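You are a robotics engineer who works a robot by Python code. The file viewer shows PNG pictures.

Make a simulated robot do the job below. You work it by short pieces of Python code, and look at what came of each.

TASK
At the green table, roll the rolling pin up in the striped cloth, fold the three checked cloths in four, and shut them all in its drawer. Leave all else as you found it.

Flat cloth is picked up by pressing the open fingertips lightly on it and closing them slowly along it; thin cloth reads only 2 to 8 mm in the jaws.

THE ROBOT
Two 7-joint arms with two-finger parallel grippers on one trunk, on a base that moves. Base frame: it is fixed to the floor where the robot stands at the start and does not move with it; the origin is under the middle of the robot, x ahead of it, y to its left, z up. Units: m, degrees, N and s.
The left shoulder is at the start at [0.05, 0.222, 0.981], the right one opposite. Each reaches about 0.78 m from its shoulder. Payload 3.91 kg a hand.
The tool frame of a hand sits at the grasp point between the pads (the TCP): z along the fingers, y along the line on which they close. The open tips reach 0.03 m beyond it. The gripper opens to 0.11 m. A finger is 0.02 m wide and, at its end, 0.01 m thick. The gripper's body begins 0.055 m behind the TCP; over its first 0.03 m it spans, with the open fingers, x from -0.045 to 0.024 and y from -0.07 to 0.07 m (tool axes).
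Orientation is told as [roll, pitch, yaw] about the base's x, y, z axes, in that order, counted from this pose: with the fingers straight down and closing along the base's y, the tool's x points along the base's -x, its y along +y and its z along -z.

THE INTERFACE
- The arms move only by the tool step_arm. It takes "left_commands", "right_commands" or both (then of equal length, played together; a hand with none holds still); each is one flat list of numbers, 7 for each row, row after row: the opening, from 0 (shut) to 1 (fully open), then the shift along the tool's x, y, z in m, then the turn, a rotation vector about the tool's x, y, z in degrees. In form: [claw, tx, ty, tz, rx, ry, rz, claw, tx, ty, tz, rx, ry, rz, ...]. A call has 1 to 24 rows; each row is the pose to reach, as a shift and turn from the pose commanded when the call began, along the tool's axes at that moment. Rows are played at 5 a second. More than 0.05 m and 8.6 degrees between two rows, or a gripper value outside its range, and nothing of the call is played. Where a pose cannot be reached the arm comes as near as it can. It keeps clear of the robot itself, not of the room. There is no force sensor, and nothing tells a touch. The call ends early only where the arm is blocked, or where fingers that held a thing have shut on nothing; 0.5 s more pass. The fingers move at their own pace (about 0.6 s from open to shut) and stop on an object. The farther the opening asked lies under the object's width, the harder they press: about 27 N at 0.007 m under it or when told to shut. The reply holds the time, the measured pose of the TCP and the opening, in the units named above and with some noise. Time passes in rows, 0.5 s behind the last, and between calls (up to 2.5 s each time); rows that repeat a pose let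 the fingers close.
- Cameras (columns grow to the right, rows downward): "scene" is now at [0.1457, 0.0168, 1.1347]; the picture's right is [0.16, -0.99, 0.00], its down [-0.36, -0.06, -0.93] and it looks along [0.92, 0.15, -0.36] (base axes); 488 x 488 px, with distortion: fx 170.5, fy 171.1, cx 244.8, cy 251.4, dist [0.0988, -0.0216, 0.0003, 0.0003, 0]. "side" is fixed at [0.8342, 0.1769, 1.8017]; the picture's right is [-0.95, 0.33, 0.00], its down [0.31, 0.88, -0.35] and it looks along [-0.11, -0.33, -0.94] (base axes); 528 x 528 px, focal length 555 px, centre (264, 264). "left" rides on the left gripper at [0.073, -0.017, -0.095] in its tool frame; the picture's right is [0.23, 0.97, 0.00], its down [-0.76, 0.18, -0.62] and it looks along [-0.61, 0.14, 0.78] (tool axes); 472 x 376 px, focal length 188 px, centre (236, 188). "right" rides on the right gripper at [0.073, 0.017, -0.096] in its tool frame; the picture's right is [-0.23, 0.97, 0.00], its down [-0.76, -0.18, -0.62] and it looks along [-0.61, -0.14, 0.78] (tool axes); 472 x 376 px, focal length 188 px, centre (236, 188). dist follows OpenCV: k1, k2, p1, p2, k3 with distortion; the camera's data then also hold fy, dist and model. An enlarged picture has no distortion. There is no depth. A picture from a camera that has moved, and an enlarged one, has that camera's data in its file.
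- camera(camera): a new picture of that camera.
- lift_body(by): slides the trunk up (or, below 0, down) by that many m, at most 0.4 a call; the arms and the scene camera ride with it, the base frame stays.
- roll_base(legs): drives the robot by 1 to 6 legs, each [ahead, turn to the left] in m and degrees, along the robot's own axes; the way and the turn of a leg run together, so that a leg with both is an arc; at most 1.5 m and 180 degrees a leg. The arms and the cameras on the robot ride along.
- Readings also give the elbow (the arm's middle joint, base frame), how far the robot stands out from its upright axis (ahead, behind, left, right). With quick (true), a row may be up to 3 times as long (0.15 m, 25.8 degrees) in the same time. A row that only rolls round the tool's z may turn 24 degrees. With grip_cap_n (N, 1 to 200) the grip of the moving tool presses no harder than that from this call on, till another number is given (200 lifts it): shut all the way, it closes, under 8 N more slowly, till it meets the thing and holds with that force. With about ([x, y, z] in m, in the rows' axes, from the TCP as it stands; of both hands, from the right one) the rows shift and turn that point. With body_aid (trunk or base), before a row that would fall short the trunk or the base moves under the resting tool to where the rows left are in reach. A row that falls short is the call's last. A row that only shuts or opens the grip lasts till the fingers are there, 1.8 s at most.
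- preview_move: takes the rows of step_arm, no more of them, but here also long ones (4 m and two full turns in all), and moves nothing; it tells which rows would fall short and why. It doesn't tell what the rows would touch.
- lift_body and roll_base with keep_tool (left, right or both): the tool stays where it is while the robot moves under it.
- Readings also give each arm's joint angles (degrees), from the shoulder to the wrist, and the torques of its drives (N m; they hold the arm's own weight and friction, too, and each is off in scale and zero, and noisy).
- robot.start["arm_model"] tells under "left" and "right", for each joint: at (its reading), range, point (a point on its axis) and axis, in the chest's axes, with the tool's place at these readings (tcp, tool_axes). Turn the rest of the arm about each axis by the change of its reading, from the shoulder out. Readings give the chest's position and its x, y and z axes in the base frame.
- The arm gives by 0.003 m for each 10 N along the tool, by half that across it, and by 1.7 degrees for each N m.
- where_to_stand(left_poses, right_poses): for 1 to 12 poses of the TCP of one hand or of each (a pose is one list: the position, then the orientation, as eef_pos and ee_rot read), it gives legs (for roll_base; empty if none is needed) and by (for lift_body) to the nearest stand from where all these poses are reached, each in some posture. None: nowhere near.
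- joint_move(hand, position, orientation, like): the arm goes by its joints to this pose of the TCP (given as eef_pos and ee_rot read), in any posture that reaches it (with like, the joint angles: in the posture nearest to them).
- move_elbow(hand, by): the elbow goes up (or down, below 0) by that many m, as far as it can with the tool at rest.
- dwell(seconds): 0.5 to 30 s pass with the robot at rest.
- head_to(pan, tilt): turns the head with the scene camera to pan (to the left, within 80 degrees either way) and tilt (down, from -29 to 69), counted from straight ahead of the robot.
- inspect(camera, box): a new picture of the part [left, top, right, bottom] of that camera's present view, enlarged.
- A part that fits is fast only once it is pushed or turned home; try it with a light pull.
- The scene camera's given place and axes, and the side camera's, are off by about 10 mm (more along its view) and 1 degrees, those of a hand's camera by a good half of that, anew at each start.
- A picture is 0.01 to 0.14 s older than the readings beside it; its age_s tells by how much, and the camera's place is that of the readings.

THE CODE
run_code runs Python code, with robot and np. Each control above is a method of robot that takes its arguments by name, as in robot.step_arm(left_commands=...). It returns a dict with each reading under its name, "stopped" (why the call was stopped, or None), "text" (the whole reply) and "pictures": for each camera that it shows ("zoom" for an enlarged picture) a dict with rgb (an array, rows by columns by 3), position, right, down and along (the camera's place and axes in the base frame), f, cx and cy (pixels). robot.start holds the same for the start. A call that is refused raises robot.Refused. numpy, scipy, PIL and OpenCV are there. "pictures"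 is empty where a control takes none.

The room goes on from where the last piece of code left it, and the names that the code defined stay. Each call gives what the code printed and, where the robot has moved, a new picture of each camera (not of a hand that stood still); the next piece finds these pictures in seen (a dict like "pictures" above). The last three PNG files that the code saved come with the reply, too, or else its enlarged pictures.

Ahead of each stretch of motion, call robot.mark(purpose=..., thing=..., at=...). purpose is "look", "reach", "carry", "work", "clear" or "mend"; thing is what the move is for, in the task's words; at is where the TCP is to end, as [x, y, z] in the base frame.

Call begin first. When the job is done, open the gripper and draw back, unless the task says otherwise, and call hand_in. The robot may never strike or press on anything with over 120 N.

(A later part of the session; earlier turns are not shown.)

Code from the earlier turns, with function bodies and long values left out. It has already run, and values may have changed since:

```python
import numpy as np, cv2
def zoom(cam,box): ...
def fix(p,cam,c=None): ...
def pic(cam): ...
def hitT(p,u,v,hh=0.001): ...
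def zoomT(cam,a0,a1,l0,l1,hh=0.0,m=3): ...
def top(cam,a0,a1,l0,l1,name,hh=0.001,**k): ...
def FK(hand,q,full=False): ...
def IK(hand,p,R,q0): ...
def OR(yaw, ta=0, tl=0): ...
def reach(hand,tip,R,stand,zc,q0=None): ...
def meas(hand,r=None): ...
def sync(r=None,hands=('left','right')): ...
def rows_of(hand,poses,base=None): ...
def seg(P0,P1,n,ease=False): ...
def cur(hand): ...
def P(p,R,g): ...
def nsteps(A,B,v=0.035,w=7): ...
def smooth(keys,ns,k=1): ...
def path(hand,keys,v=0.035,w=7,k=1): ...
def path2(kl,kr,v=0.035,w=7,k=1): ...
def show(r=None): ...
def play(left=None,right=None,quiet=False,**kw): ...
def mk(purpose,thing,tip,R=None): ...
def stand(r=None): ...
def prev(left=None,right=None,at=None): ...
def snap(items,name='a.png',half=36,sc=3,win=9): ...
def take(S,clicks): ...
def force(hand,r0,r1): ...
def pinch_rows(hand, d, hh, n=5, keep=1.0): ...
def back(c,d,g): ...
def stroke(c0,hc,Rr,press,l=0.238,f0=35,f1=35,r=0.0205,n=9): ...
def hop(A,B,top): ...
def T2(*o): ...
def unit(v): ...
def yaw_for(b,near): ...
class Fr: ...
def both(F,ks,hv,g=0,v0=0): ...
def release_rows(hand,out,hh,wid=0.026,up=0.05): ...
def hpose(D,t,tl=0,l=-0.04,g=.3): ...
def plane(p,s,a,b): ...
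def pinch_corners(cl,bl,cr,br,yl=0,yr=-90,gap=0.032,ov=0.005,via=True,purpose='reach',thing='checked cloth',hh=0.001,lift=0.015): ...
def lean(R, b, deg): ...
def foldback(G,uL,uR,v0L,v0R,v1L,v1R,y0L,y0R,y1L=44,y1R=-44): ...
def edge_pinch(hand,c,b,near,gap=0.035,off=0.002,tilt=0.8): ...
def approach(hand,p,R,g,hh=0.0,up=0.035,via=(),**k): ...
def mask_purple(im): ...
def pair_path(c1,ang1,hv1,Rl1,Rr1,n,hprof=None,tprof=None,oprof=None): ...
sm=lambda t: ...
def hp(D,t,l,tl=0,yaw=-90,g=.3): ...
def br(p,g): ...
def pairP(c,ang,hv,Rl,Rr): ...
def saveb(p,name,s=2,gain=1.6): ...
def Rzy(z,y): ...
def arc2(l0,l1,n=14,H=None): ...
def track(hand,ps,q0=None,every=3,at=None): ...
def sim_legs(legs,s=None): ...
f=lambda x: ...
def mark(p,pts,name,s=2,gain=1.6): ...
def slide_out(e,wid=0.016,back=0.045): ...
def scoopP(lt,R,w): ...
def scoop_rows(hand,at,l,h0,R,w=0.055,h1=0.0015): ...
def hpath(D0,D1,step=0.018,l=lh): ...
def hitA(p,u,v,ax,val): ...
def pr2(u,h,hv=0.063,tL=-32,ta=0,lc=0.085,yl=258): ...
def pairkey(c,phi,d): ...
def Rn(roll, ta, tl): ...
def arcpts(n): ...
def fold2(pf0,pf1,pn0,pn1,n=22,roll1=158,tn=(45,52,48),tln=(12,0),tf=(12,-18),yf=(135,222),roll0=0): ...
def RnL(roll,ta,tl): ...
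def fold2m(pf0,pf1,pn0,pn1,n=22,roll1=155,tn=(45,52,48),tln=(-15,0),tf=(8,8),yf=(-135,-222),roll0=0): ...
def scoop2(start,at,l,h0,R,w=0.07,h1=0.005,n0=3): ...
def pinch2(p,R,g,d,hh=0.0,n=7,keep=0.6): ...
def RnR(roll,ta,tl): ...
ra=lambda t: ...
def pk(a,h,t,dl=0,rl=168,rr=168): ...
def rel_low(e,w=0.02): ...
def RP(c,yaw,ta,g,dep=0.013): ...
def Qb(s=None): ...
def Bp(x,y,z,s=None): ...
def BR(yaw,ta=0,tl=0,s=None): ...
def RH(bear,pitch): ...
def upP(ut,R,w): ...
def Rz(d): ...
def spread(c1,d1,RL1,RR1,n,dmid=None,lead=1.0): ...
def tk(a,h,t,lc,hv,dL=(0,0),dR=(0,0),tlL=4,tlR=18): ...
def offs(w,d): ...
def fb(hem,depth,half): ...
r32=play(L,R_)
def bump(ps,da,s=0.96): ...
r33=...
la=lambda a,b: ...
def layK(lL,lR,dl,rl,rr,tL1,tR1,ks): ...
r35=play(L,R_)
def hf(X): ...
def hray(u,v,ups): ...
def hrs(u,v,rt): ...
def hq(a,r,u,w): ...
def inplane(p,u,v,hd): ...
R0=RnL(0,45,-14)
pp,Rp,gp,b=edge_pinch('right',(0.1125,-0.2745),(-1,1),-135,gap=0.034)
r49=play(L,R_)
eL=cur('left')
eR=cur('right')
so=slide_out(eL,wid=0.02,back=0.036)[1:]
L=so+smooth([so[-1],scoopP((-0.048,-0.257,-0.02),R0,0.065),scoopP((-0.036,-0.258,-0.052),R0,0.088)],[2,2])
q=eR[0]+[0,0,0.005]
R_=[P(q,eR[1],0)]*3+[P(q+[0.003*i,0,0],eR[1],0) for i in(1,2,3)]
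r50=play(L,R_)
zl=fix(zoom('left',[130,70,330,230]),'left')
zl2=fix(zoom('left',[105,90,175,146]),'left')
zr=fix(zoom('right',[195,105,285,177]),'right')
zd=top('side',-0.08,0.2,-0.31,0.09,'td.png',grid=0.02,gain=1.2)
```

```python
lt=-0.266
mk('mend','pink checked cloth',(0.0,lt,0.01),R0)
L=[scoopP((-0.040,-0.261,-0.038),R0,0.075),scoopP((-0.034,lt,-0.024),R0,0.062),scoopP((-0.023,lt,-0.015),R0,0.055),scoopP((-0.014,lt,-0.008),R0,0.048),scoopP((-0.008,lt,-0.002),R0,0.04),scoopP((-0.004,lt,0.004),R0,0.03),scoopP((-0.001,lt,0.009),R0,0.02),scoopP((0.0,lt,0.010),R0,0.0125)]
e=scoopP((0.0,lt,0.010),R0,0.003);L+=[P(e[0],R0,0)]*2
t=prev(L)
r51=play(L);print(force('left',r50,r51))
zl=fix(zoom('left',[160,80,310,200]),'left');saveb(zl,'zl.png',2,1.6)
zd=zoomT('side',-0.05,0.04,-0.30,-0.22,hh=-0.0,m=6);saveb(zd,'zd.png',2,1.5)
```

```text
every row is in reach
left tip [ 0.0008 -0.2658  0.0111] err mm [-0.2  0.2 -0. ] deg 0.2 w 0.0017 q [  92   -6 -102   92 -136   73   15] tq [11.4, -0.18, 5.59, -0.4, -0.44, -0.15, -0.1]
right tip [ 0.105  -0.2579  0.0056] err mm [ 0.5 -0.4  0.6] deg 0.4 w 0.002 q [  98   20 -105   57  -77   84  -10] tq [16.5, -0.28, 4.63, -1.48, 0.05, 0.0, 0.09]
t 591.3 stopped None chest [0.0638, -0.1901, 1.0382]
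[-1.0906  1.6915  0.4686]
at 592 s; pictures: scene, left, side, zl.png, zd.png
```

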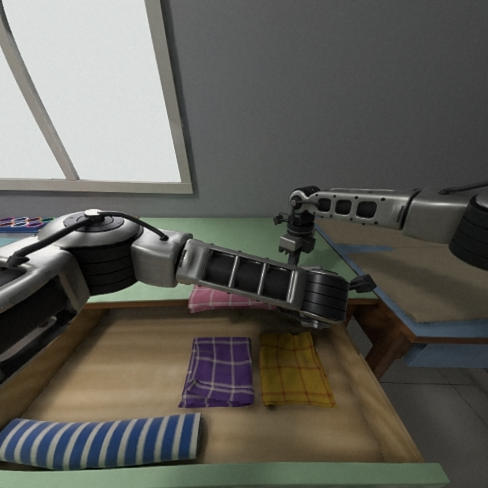

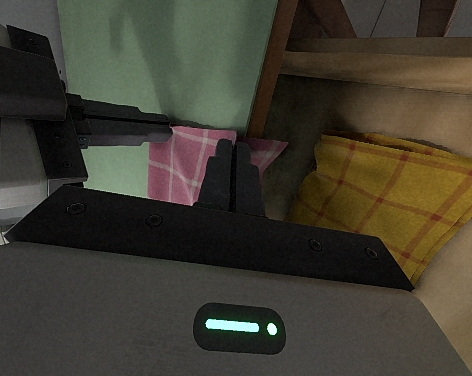

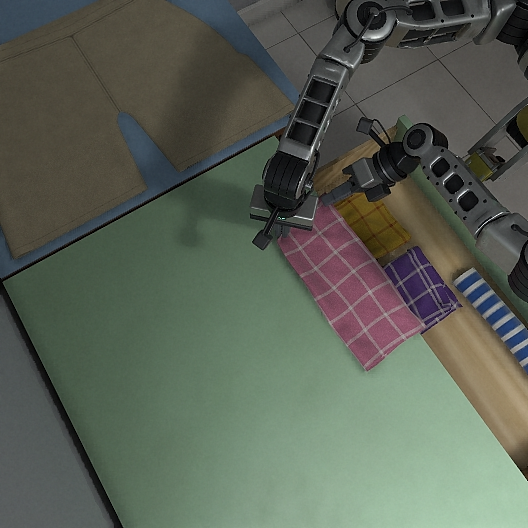

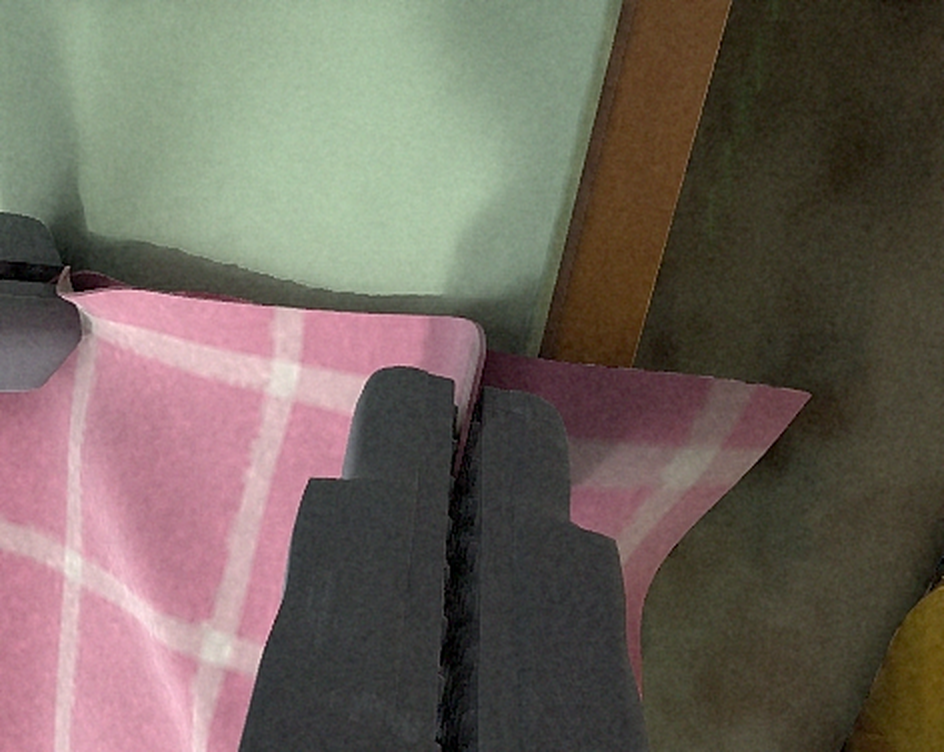

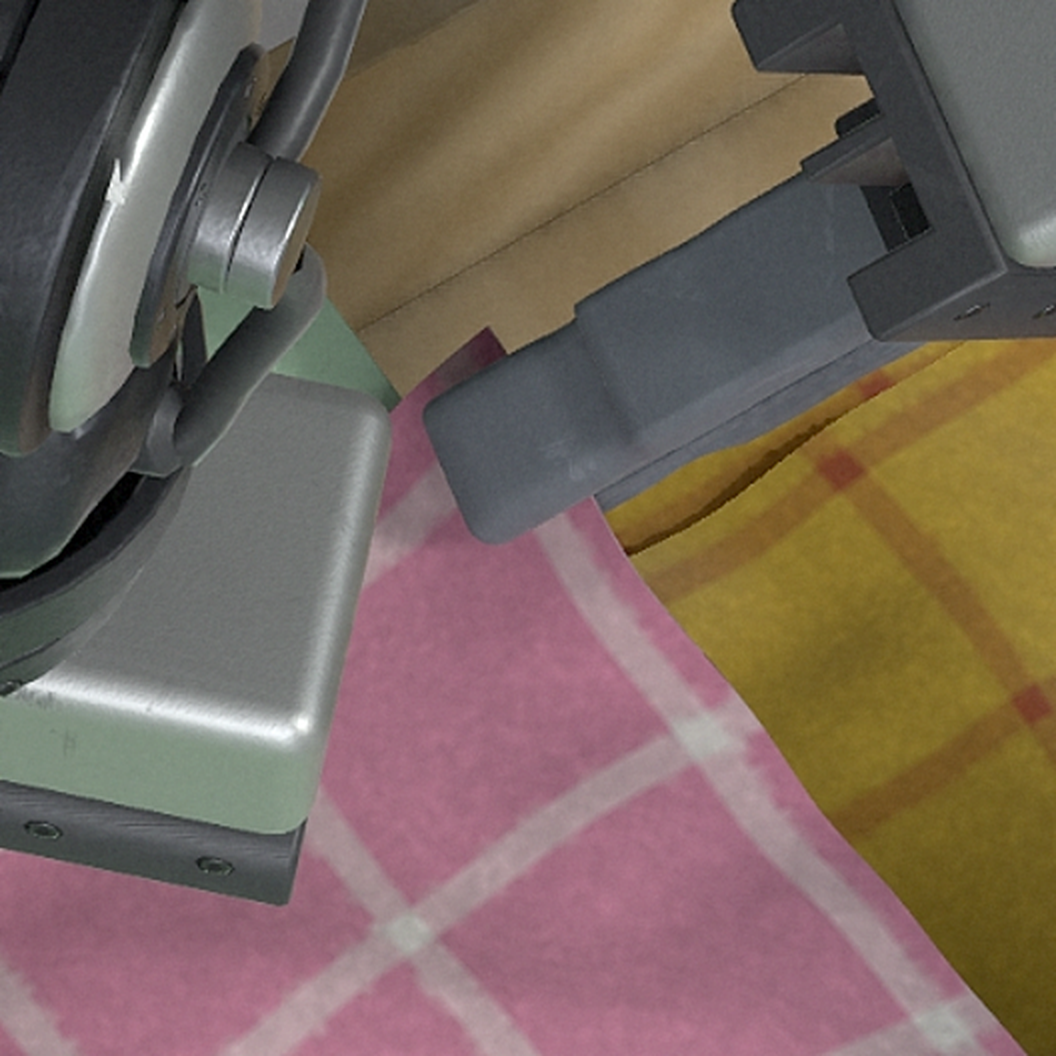

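```python
eL=cur('left');eR=cur('right')
L=seg(eL,P(eL[0]+[0.014,0.001,0.003],R0,0),3,True);R_=seg(eR,P(eR[0]+[0.014,0.002,0.0],eR[1],0),3,True)
r52=play(L,R_)
zl=fix(zoom('left',[160,80,310,200]),'left');saveb(zl,'zl.png',2,1.6)
zd=top('side',-0.08,0.2,-0.31,0.09,'td.png',grid=0.02,gain=1.2)
```

```text
left tip [ 0.0152 -0.2647  0.0138] err mm [ 0.2  0.3 -0.2] deg 0.3 w 0.0017 q [  92   -6 -102   90 -136   71   13] tq [11.7, 0.57, 5.57, -0.47, -0.66, -0.22, -0.08]
right tip [ 0.1189 -0.2553  0.0054] err mm [0.4 0.2 0.4] deg 0.3 w 0.002 q [  97   17 -105   50  -76   85  -14] tq [17.24, 0.29, 4.14, -1.05, -0.03, -0.15, 0.12]
t 592.6 stopped None chest [0.0639, -0.1901, 1.0382]
at 593 s; pictures: scene, right, left, side, zl.png, td.png
```

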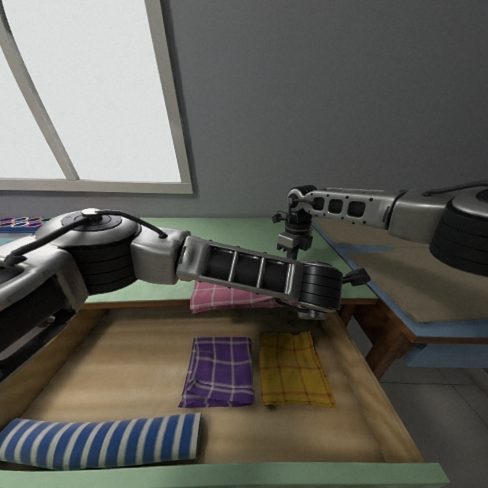

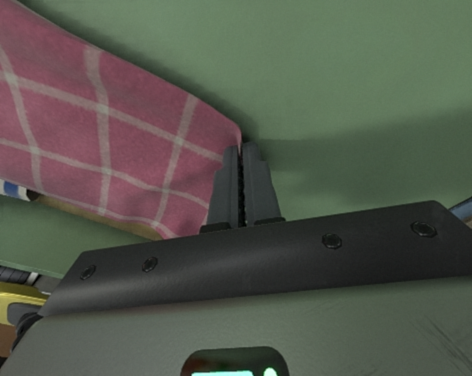

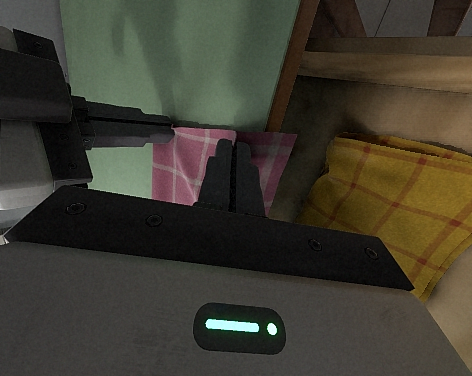

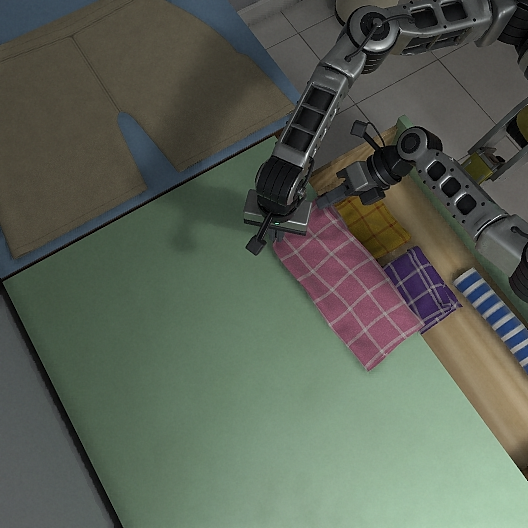

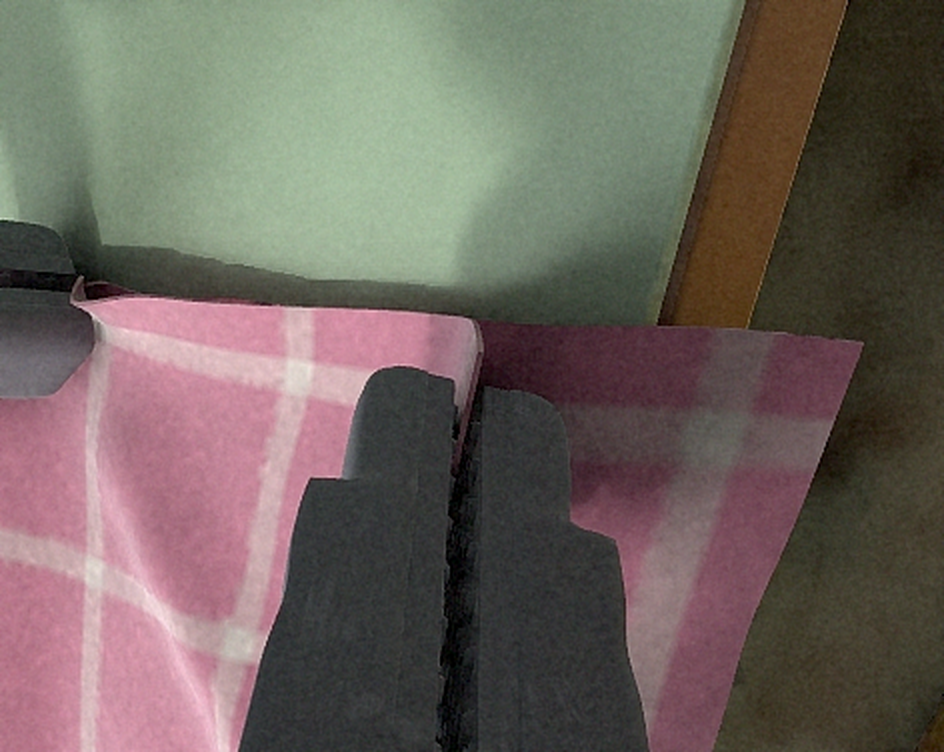

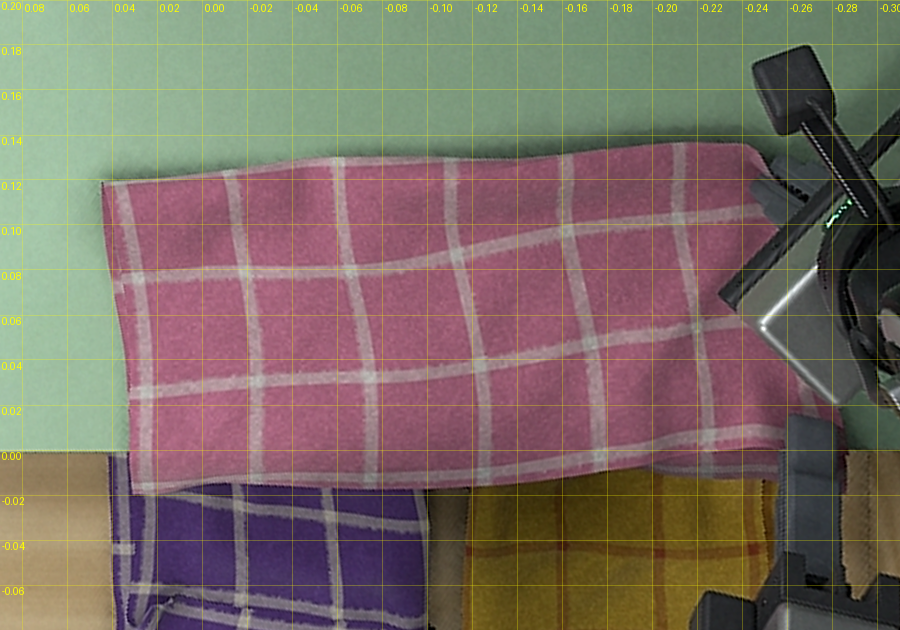

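```python
zs=zoomT('scene',-0.04,0.02,-0.30,-0.14,hh=-0.01,m=8);saveb(zs,'zs.png',2,2)
zd=zoomT('side',-0.05,0.04,-0.30,-0.22,hh=-0.0,m=6);saveb(zd,'zd.png',2,1.5)
for n,(u,v) in dict(low=(864,343),x=(718,435),s=(745,330),hem=(757,610),edge=(660,325)).items(): print(n,[np.round(hitA(zl,u/2,v/2,0,a_),4) for a_ in(0,-0.01,-0.02,-0.025)])
```

```text
low [array([ 0.    , -0.2847, -0.0601]), array([-0.01  , -0.2867, -0.0367]), array([-0.02  , -0.2887, -0.0134]), array([-0.025 , -0.2897, -0.0017])]
x [array([ 0.    , -0.271 , -0.0236]), array([-0.01  , -0.2748, -0.0049]), array([-0.02  , -0.2785,  0.0137]), array([-0.025 , -0.2804,  0.0231])]
s [array([ 0.    , -0.2852, -0.0222]), array([-0.01  , -0.2872, -0.0037]), array([-0.02  , -0.2891,  0.0148]), array([-0.025 , -0.2901,  0.0241])]
hem [array([ 0.    , -0.2401, -0.0549]), array([-0.01  , -0.2478, -0.0322]), array([-0.02  , -0.2555, -0.0095]), array([-0.025 , -0.2594,  0.0018])]
edge [array([ 0.    , -0.285 , -0.0018]), array([-0.01  , -0.287 ,  0.0141]), array([-0.02  , -0.2889,  0.03  ]), array([-0.025 , -0.2899,  0.0379])]
at 593 s; pictures: zs.png, zd.png
```

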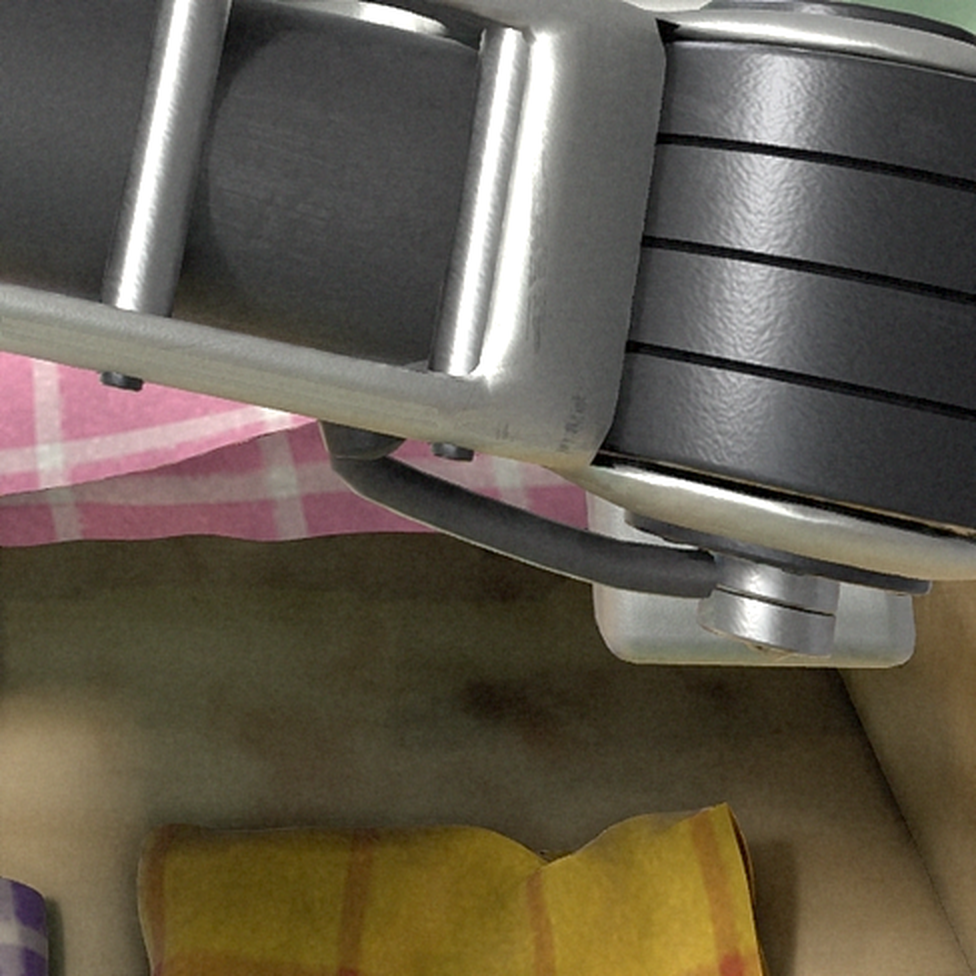

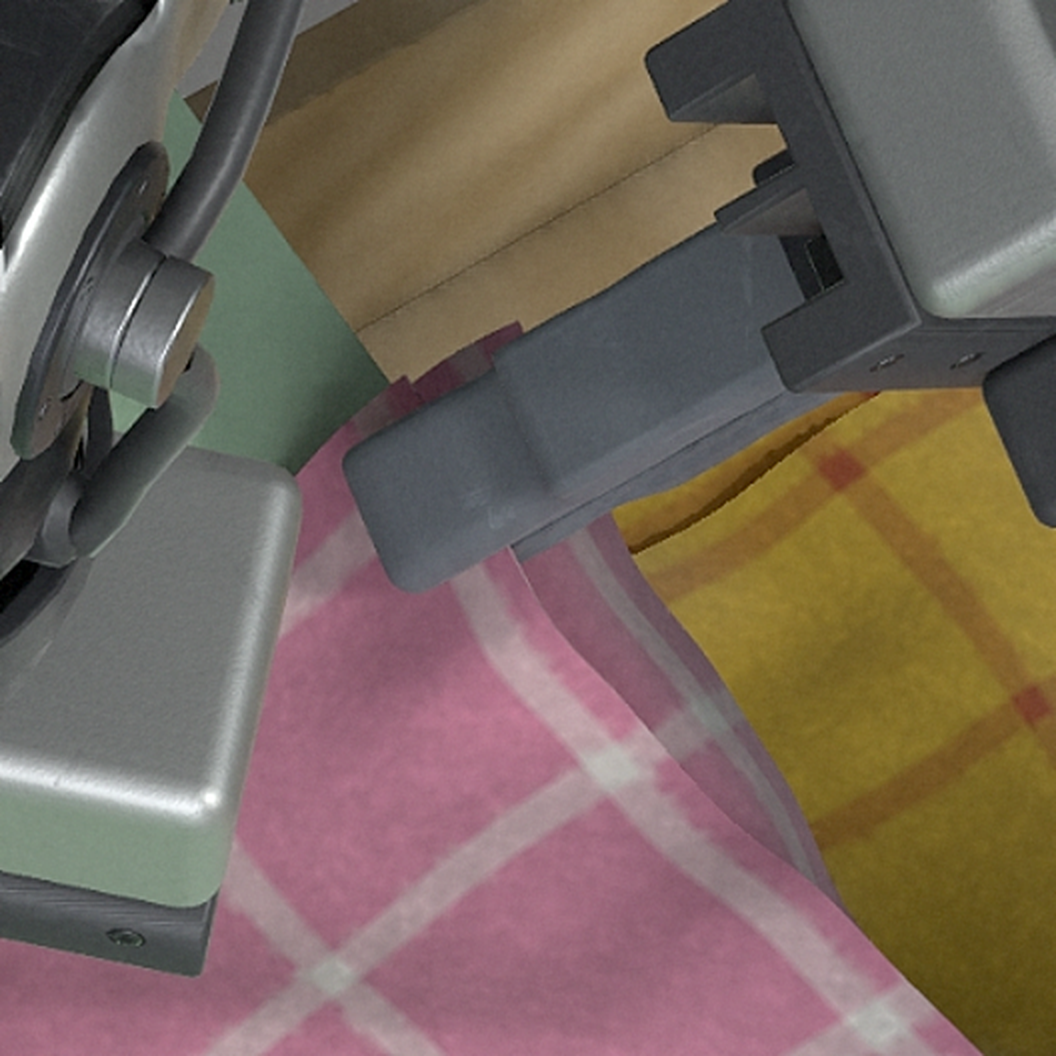

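```python
eL=cur('left');eR=cur('right');out=-b
q=eR[0]+[0,0,0.003]
R_=[P(q+out*0.004,eR[1],0.012/0.11),P(q+out*0.009+[0,0,0.003],eR[1],0.022/0.11),P(q+out*0.014+[0,0,0.012],eR[1],0.03/0.11),P(q+out*0.013+[0,0,0.026],eR[1],gp),P(q+out*0.006+[-0.003,0,0.032],eR[1],gp)]
tgt=P((-0.0135,-0.268,0.008),R0,0)
L=[eL]*3+seg(eL,tgt,5,True)
so=slide_out(tgt,wid=0.018,back=0.028)[1:-1]
L+=so+smooth([so[-1],scoopP((-0.05,-0.267,-0.02),R0,0.06),scoopP((-0.036,-0.266,-0.043),R0,0.08)],[2,2])
t=prev(L,R_+[R_[-1]]*(len(L)-len(R_)))
r53=play(L,R_)
zl=fix(zoom('left',[100,70,320,230]),'left');saveb(zl,'zl.png',2,1.6)
zr=fix(zoom('right',[150,70,330,210]),'right');saveb(zr,'zr.png',2,1.6)
zd=top('side',-0.08,0.2,-0.31,0.09,'td.png',grid=0.02,gain=1.2)
```

```text
every row is in reach
left tip [-0.0085 -0.2658 -0.0149] err mm [-0.8  0.2 -0.2] deg 0.2 w 0.0799 q [  89   -7 -105   93 -140   73   18] tq [10.94, -0.62, 5.4, 0.01, -0.7, 0.07, -0.03]
right tip [ 0.1202 -0.2603  0.0402] err mm [ 0.5 -0.5  0.2] deg 0.2 w 0.034 q [ 100   17 -104   49  -75   88  -14] tq [17.13, -0.37, 4.25, -1.32, 0.09, 0.03, 0.06]
t 596.8 stopped None chest [0.0638, -0.1901, 1.0382]
at 597 s; pictures: scene, right, left, side, zl.png, zr.png, td.png
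```

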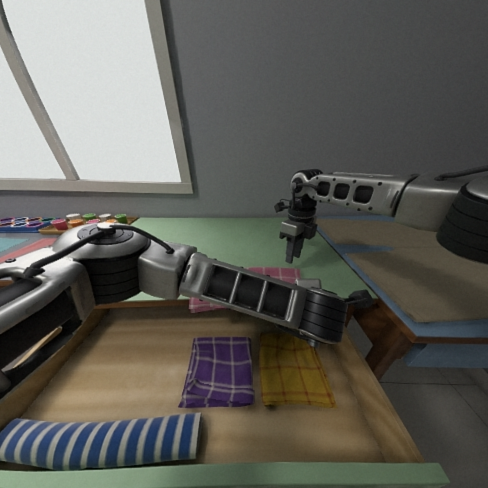

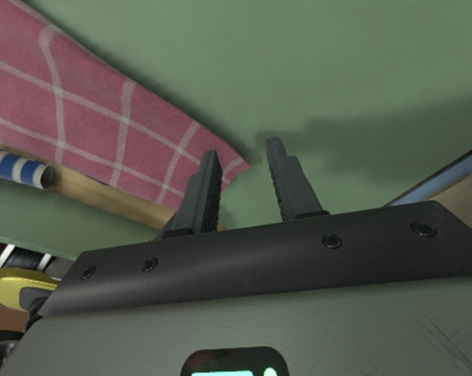

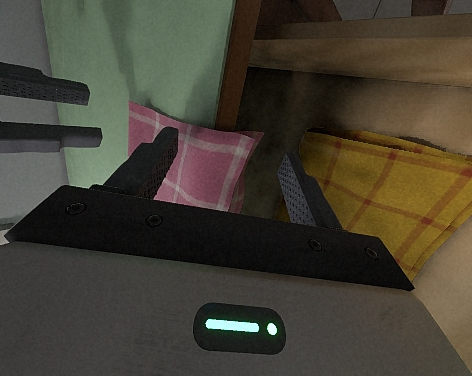

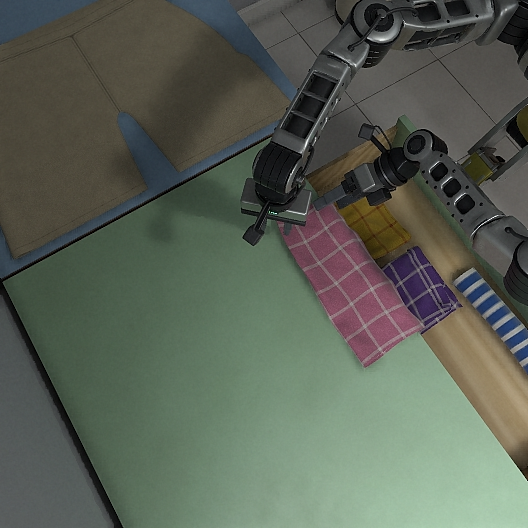

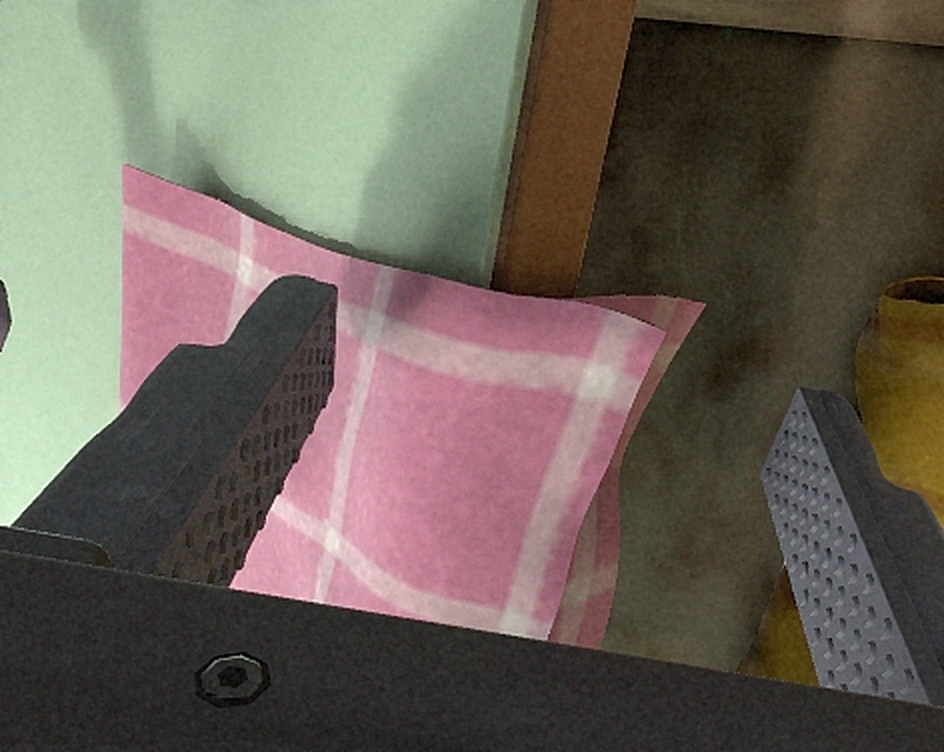

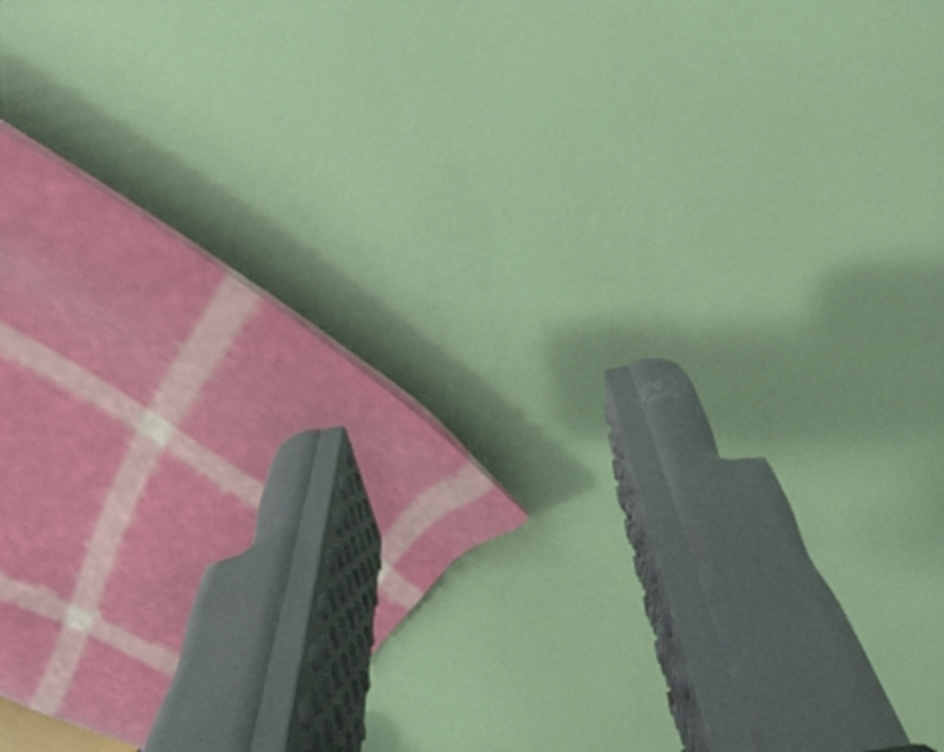

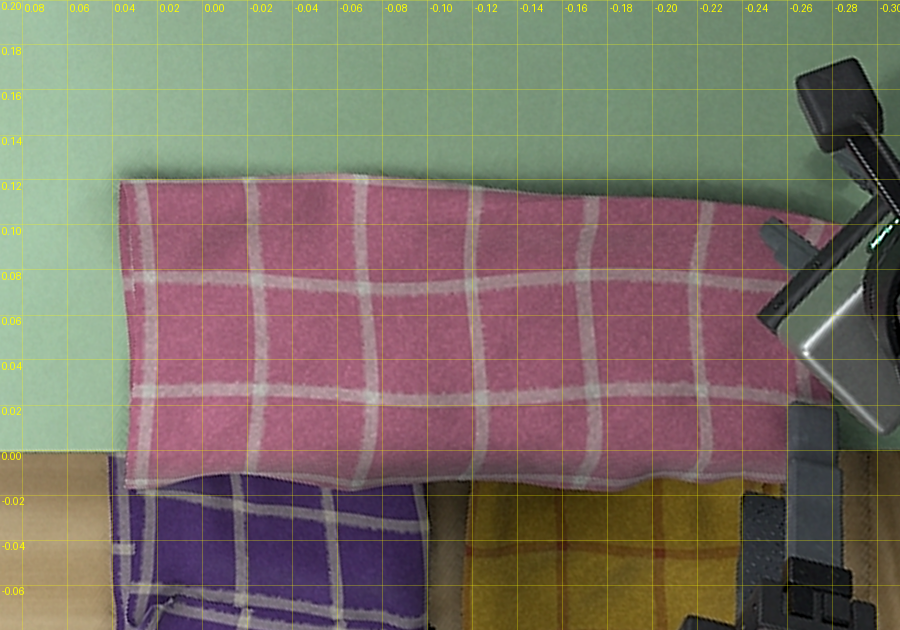

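```python
zd=zoomT('side',-0.05,0.04,-0.30,-0.20,hh=-0.0,m=6);saveb(zd,'zd.png',2,1.5)
zs=zoomT('scene',-0.04,0.02,-0.30,-0.10,hh=-0.02,m=8);saveb(zs,'zs.png',2,2)
for n,(u,v) in dict(low=(706,303),top=(665,330),lhem=(622,460),lhem2=(617,560),them=(585,520),tx=(600,380),tx2=(520,622),lx2=(570,610)).items(): print(n,[np.round(hitA(zl,u/2,v/2,0,a_),4) for a_ in(-0.01,-0.02,-0.03)])
print('far',T2((zl,2,123,164),(zr,2,528,518)))
```

```text
low [array([-0.01  , -0.2827, -0.0516]), array([-0.02  , -0.2847, -0.0359]), array([-0.03  , -0.2867, -0.0201])]
top [array([-0.01  , -0.2769, -0.0399]), array([-0.02  , -0.2796, -0.0254]), array([-0.03  , -0.2822, -0.0109])]
lhem [array([-0.01  , -0.2499, -0.0368]), array([-0.02  , -0.2555, -0.0226]), array([-0.03  , -0.261 , -0.0085])]
lhem2 [array([-0.01  , -0.2247, -0.0446]), array([-0.02  , -0.233 , -0.0296]), array([-0.03  , -0.2413, -0.0146])]
them [array([-0.01  , -0.2374, -0.0293]), array([-0.02  , -0.2443, -0.016 ]), array([-0.03  , -0.2513, -0.0027])]
tx [array([-0.01  , -0.2673, -0.0235]), array([-0.02  , -0.271 , -0.0108]), array([-0.03  , -0.2747,  0.0018])]
tx2 [array([-0.01  , -0.2165, -0.0161]), array([-0.02  , -0.2257, -0.0042]), array([-0.03  , -0.2349,  0.0077])]
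lx2 [array([-0.01  , -0.215 , -0.0318]), array([-0.02  , -0.2244, -0.0182]), array([-0.03  , -0.2337, -0.0046])]
far (array([ 0.1037, -0.2802,  0.0152]), [0.0001, 0.0001])
at 597 s; pictures: zd.png, zs.png
```

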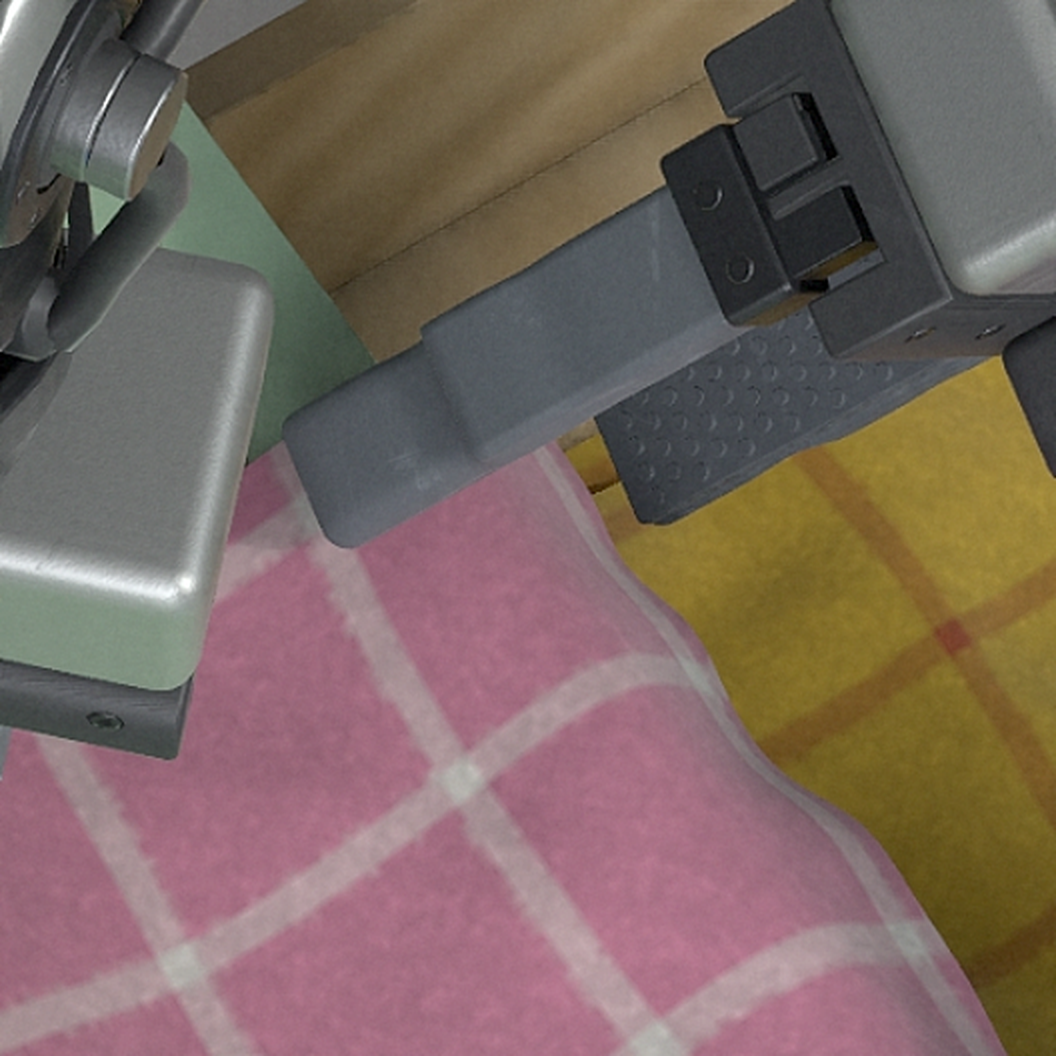

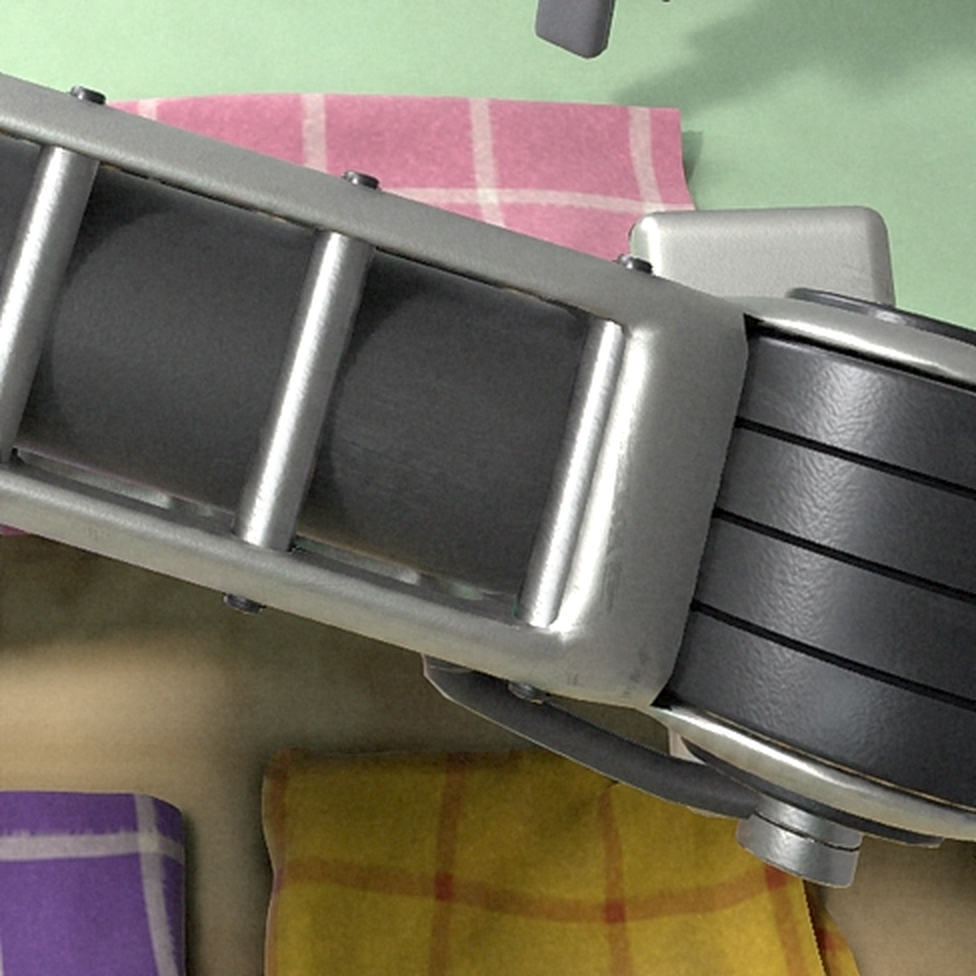

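```python
lt=-0.264
mk('reach','pink checked cloth',(-0.006,lt,0.009),R0)
ks=[((-0.02,-0.05),0.09),((-0.002,-0.047),0.09),((-0.005,-0.04),0.086),((-0.009,-0.033),0.08),((-0.012,-0.024),0.072),((-0.013,-0.015),0.064),((-0.012,-0.006),0.056),((-0.009,0.001),0.05)]
L=[scoopP((a,lt,h),R0,w) for (a,h),w in ks]
pp,Rp,gp,b=edge_pinch('right',(0.1045,-0.2825),(-1,1),-135,gap=0.034)
R_=seg(cur('right'),P(pp+[0,0,0.035],Rp,gp),4,True)
t=prev(L)
r54=play(L,R_);print(force('left',r53,r54))
zl=fix(zoom('left',[130,70,330,230]),'left');saveb(zl,'zl.png',2,1.6)
```

```text
every row is in reach
left tip [ 0.0079 -0.2643  0.0189] err mm [-0.8 -0.3  0.2] deg 0.2 w 0.05 q [  93   -6 -102   91 -135   72   14] tq [11.51, 0.85, 5.49, -0.67, -0.54, -0.02, -0.11]
right tip [ 0.0951 -0.2724  0.0351] err mm [ 1.2 -0.5  0.1] deg 0.2 w 0.034 q [ 101   24 -104   62  -76   87   -9] tq [16.2, -0.87, 4.88, -1.46, 0.07, 0.0, 0.08]
t 598.7 stopped None chest [0.0638, -0.1901, 1.0389]
[-1.3935 -1.4211 -0.7573]
at 599 s; pictures: scene, right, left, side, zl.png
```

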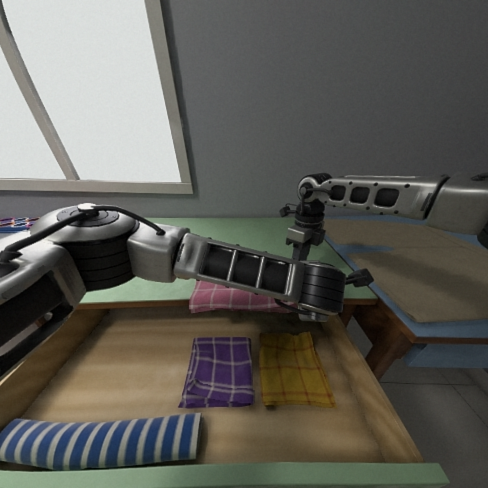

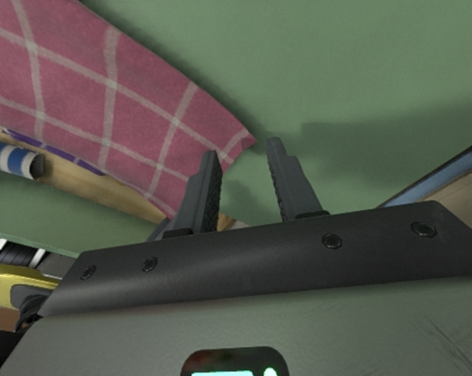

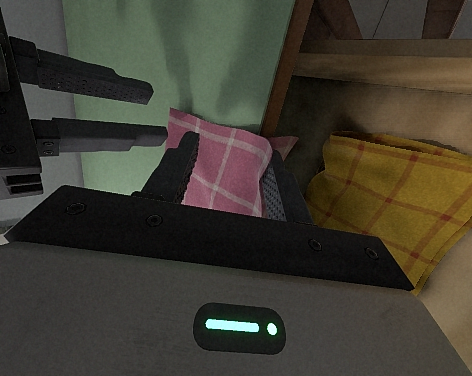

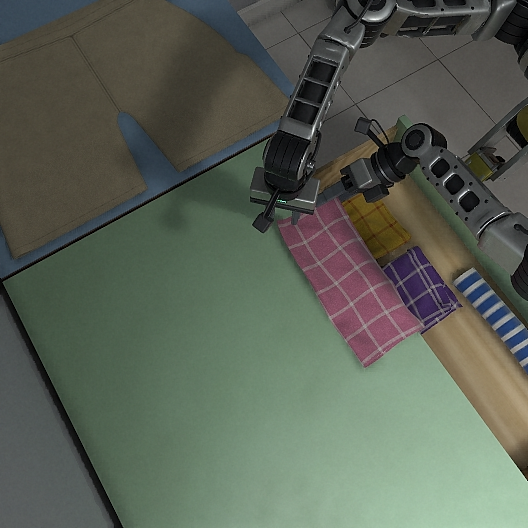

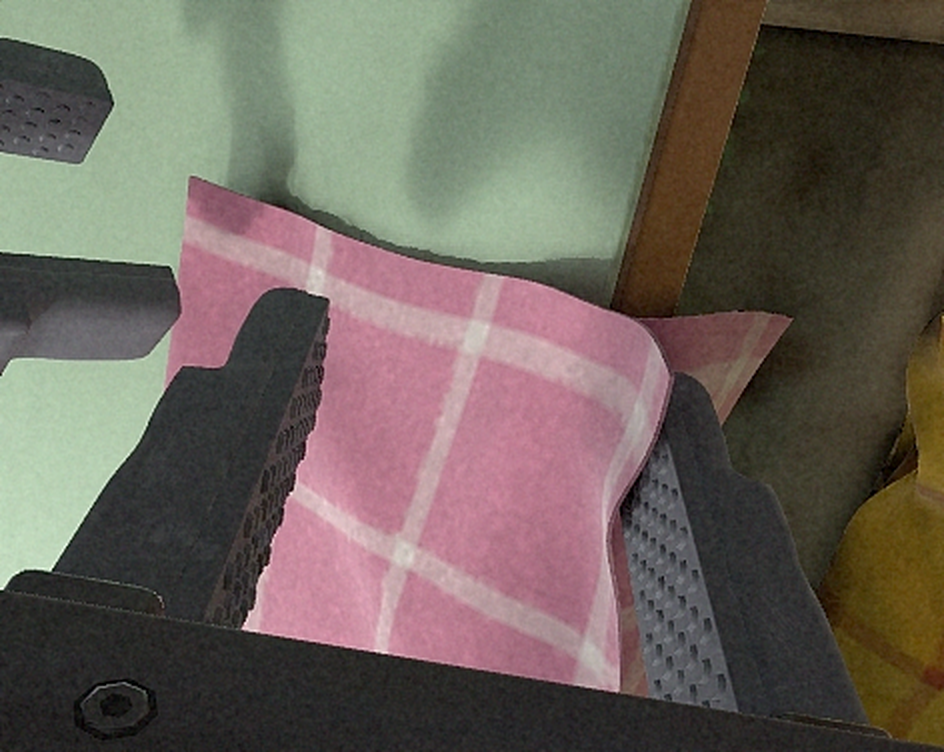

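```python
zr=fix(zoom('right',[190,100,300,188]),'right');saveb(zr,'zr.png',2,1.6)
print(hitT(zl,487/2,278/2,0.006),hitT(zl,322/2,228/2,0.006),hitT(zl,405/2,553/2,0.005))
zd=top('side',-0.08,0.2,-0.31,0.09,'td.png',grid=0.02,gain=1.2)
```

```text
[ 0.0215 -0.2791  0.006 ] [ 0.0685 -0.2774  0.006 ] [ 0.0291 -0.2209  0.005 ]
at 599 s; pictures: zr.png, td.png
```

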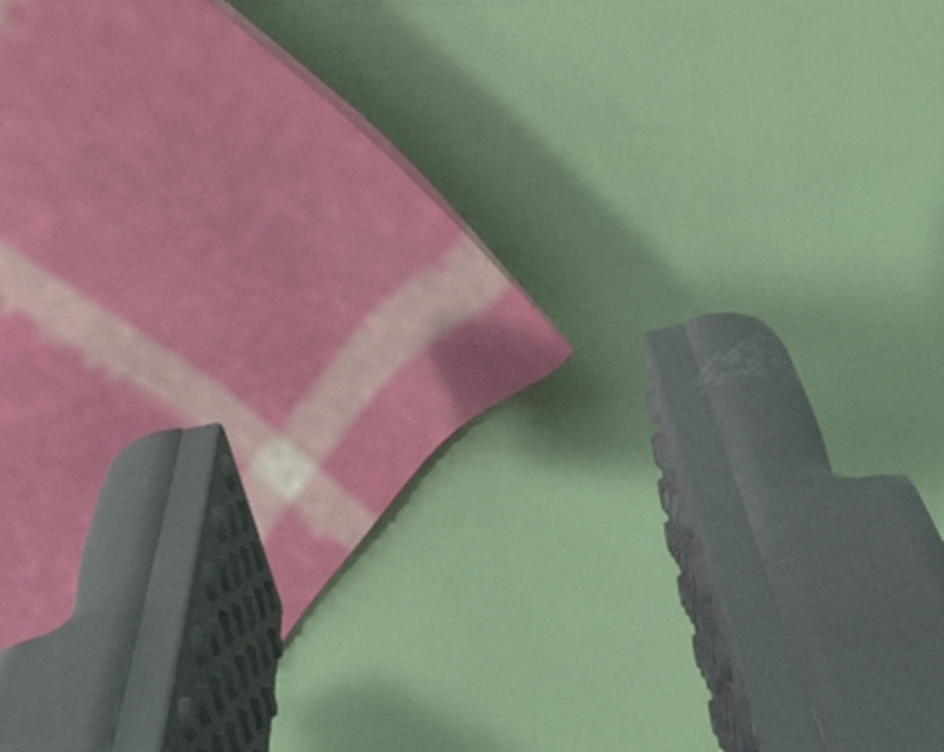

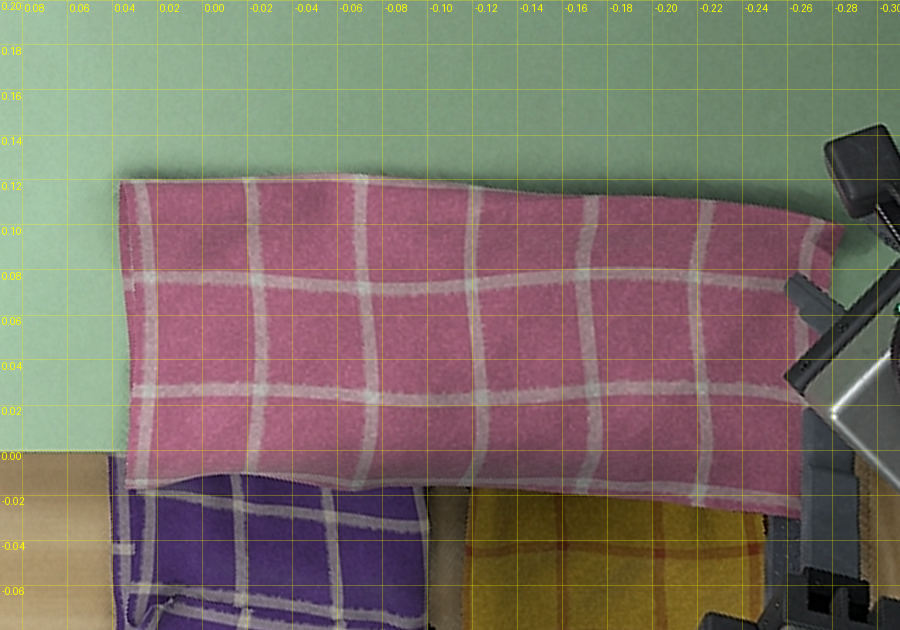

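```python
for n,(u,v) in dict(low=(795,317),s=(762,314)).items(): print(n,[np.round(hitA(zl,u/2,v/2,0,a_),4) for a_ in(0,-0.01,-0.02,-0.03)])
zs=zoomT('scene',-0.04,0.02,-0.30,0.05,hh=-0.02,m=8);saveb(zs,'zs.png',2,2)
zl3=fix(zoom('left',[250,110,320,200]),'left');saveb(zl3,'zl.png',2,2.4)
```

```text
low [array([ 0.    , -0.2802, -0.0771]), array([-0.01  , -0.2825, -0.0533]), array([-0.02  , -0.2847, -0.0294]), array([-0.03  , -0.287 , -0.0056])]
s [array([-0.    , -0.2805, -0.0596]), array([-0.01  , -0.2827, -0.0378]), array([-0.02  , -0.2849, -0.016 ]), array([-0.03  , -0.2871,  0.0058])]
at 599 s; pictures: zs.png, zl.png
```

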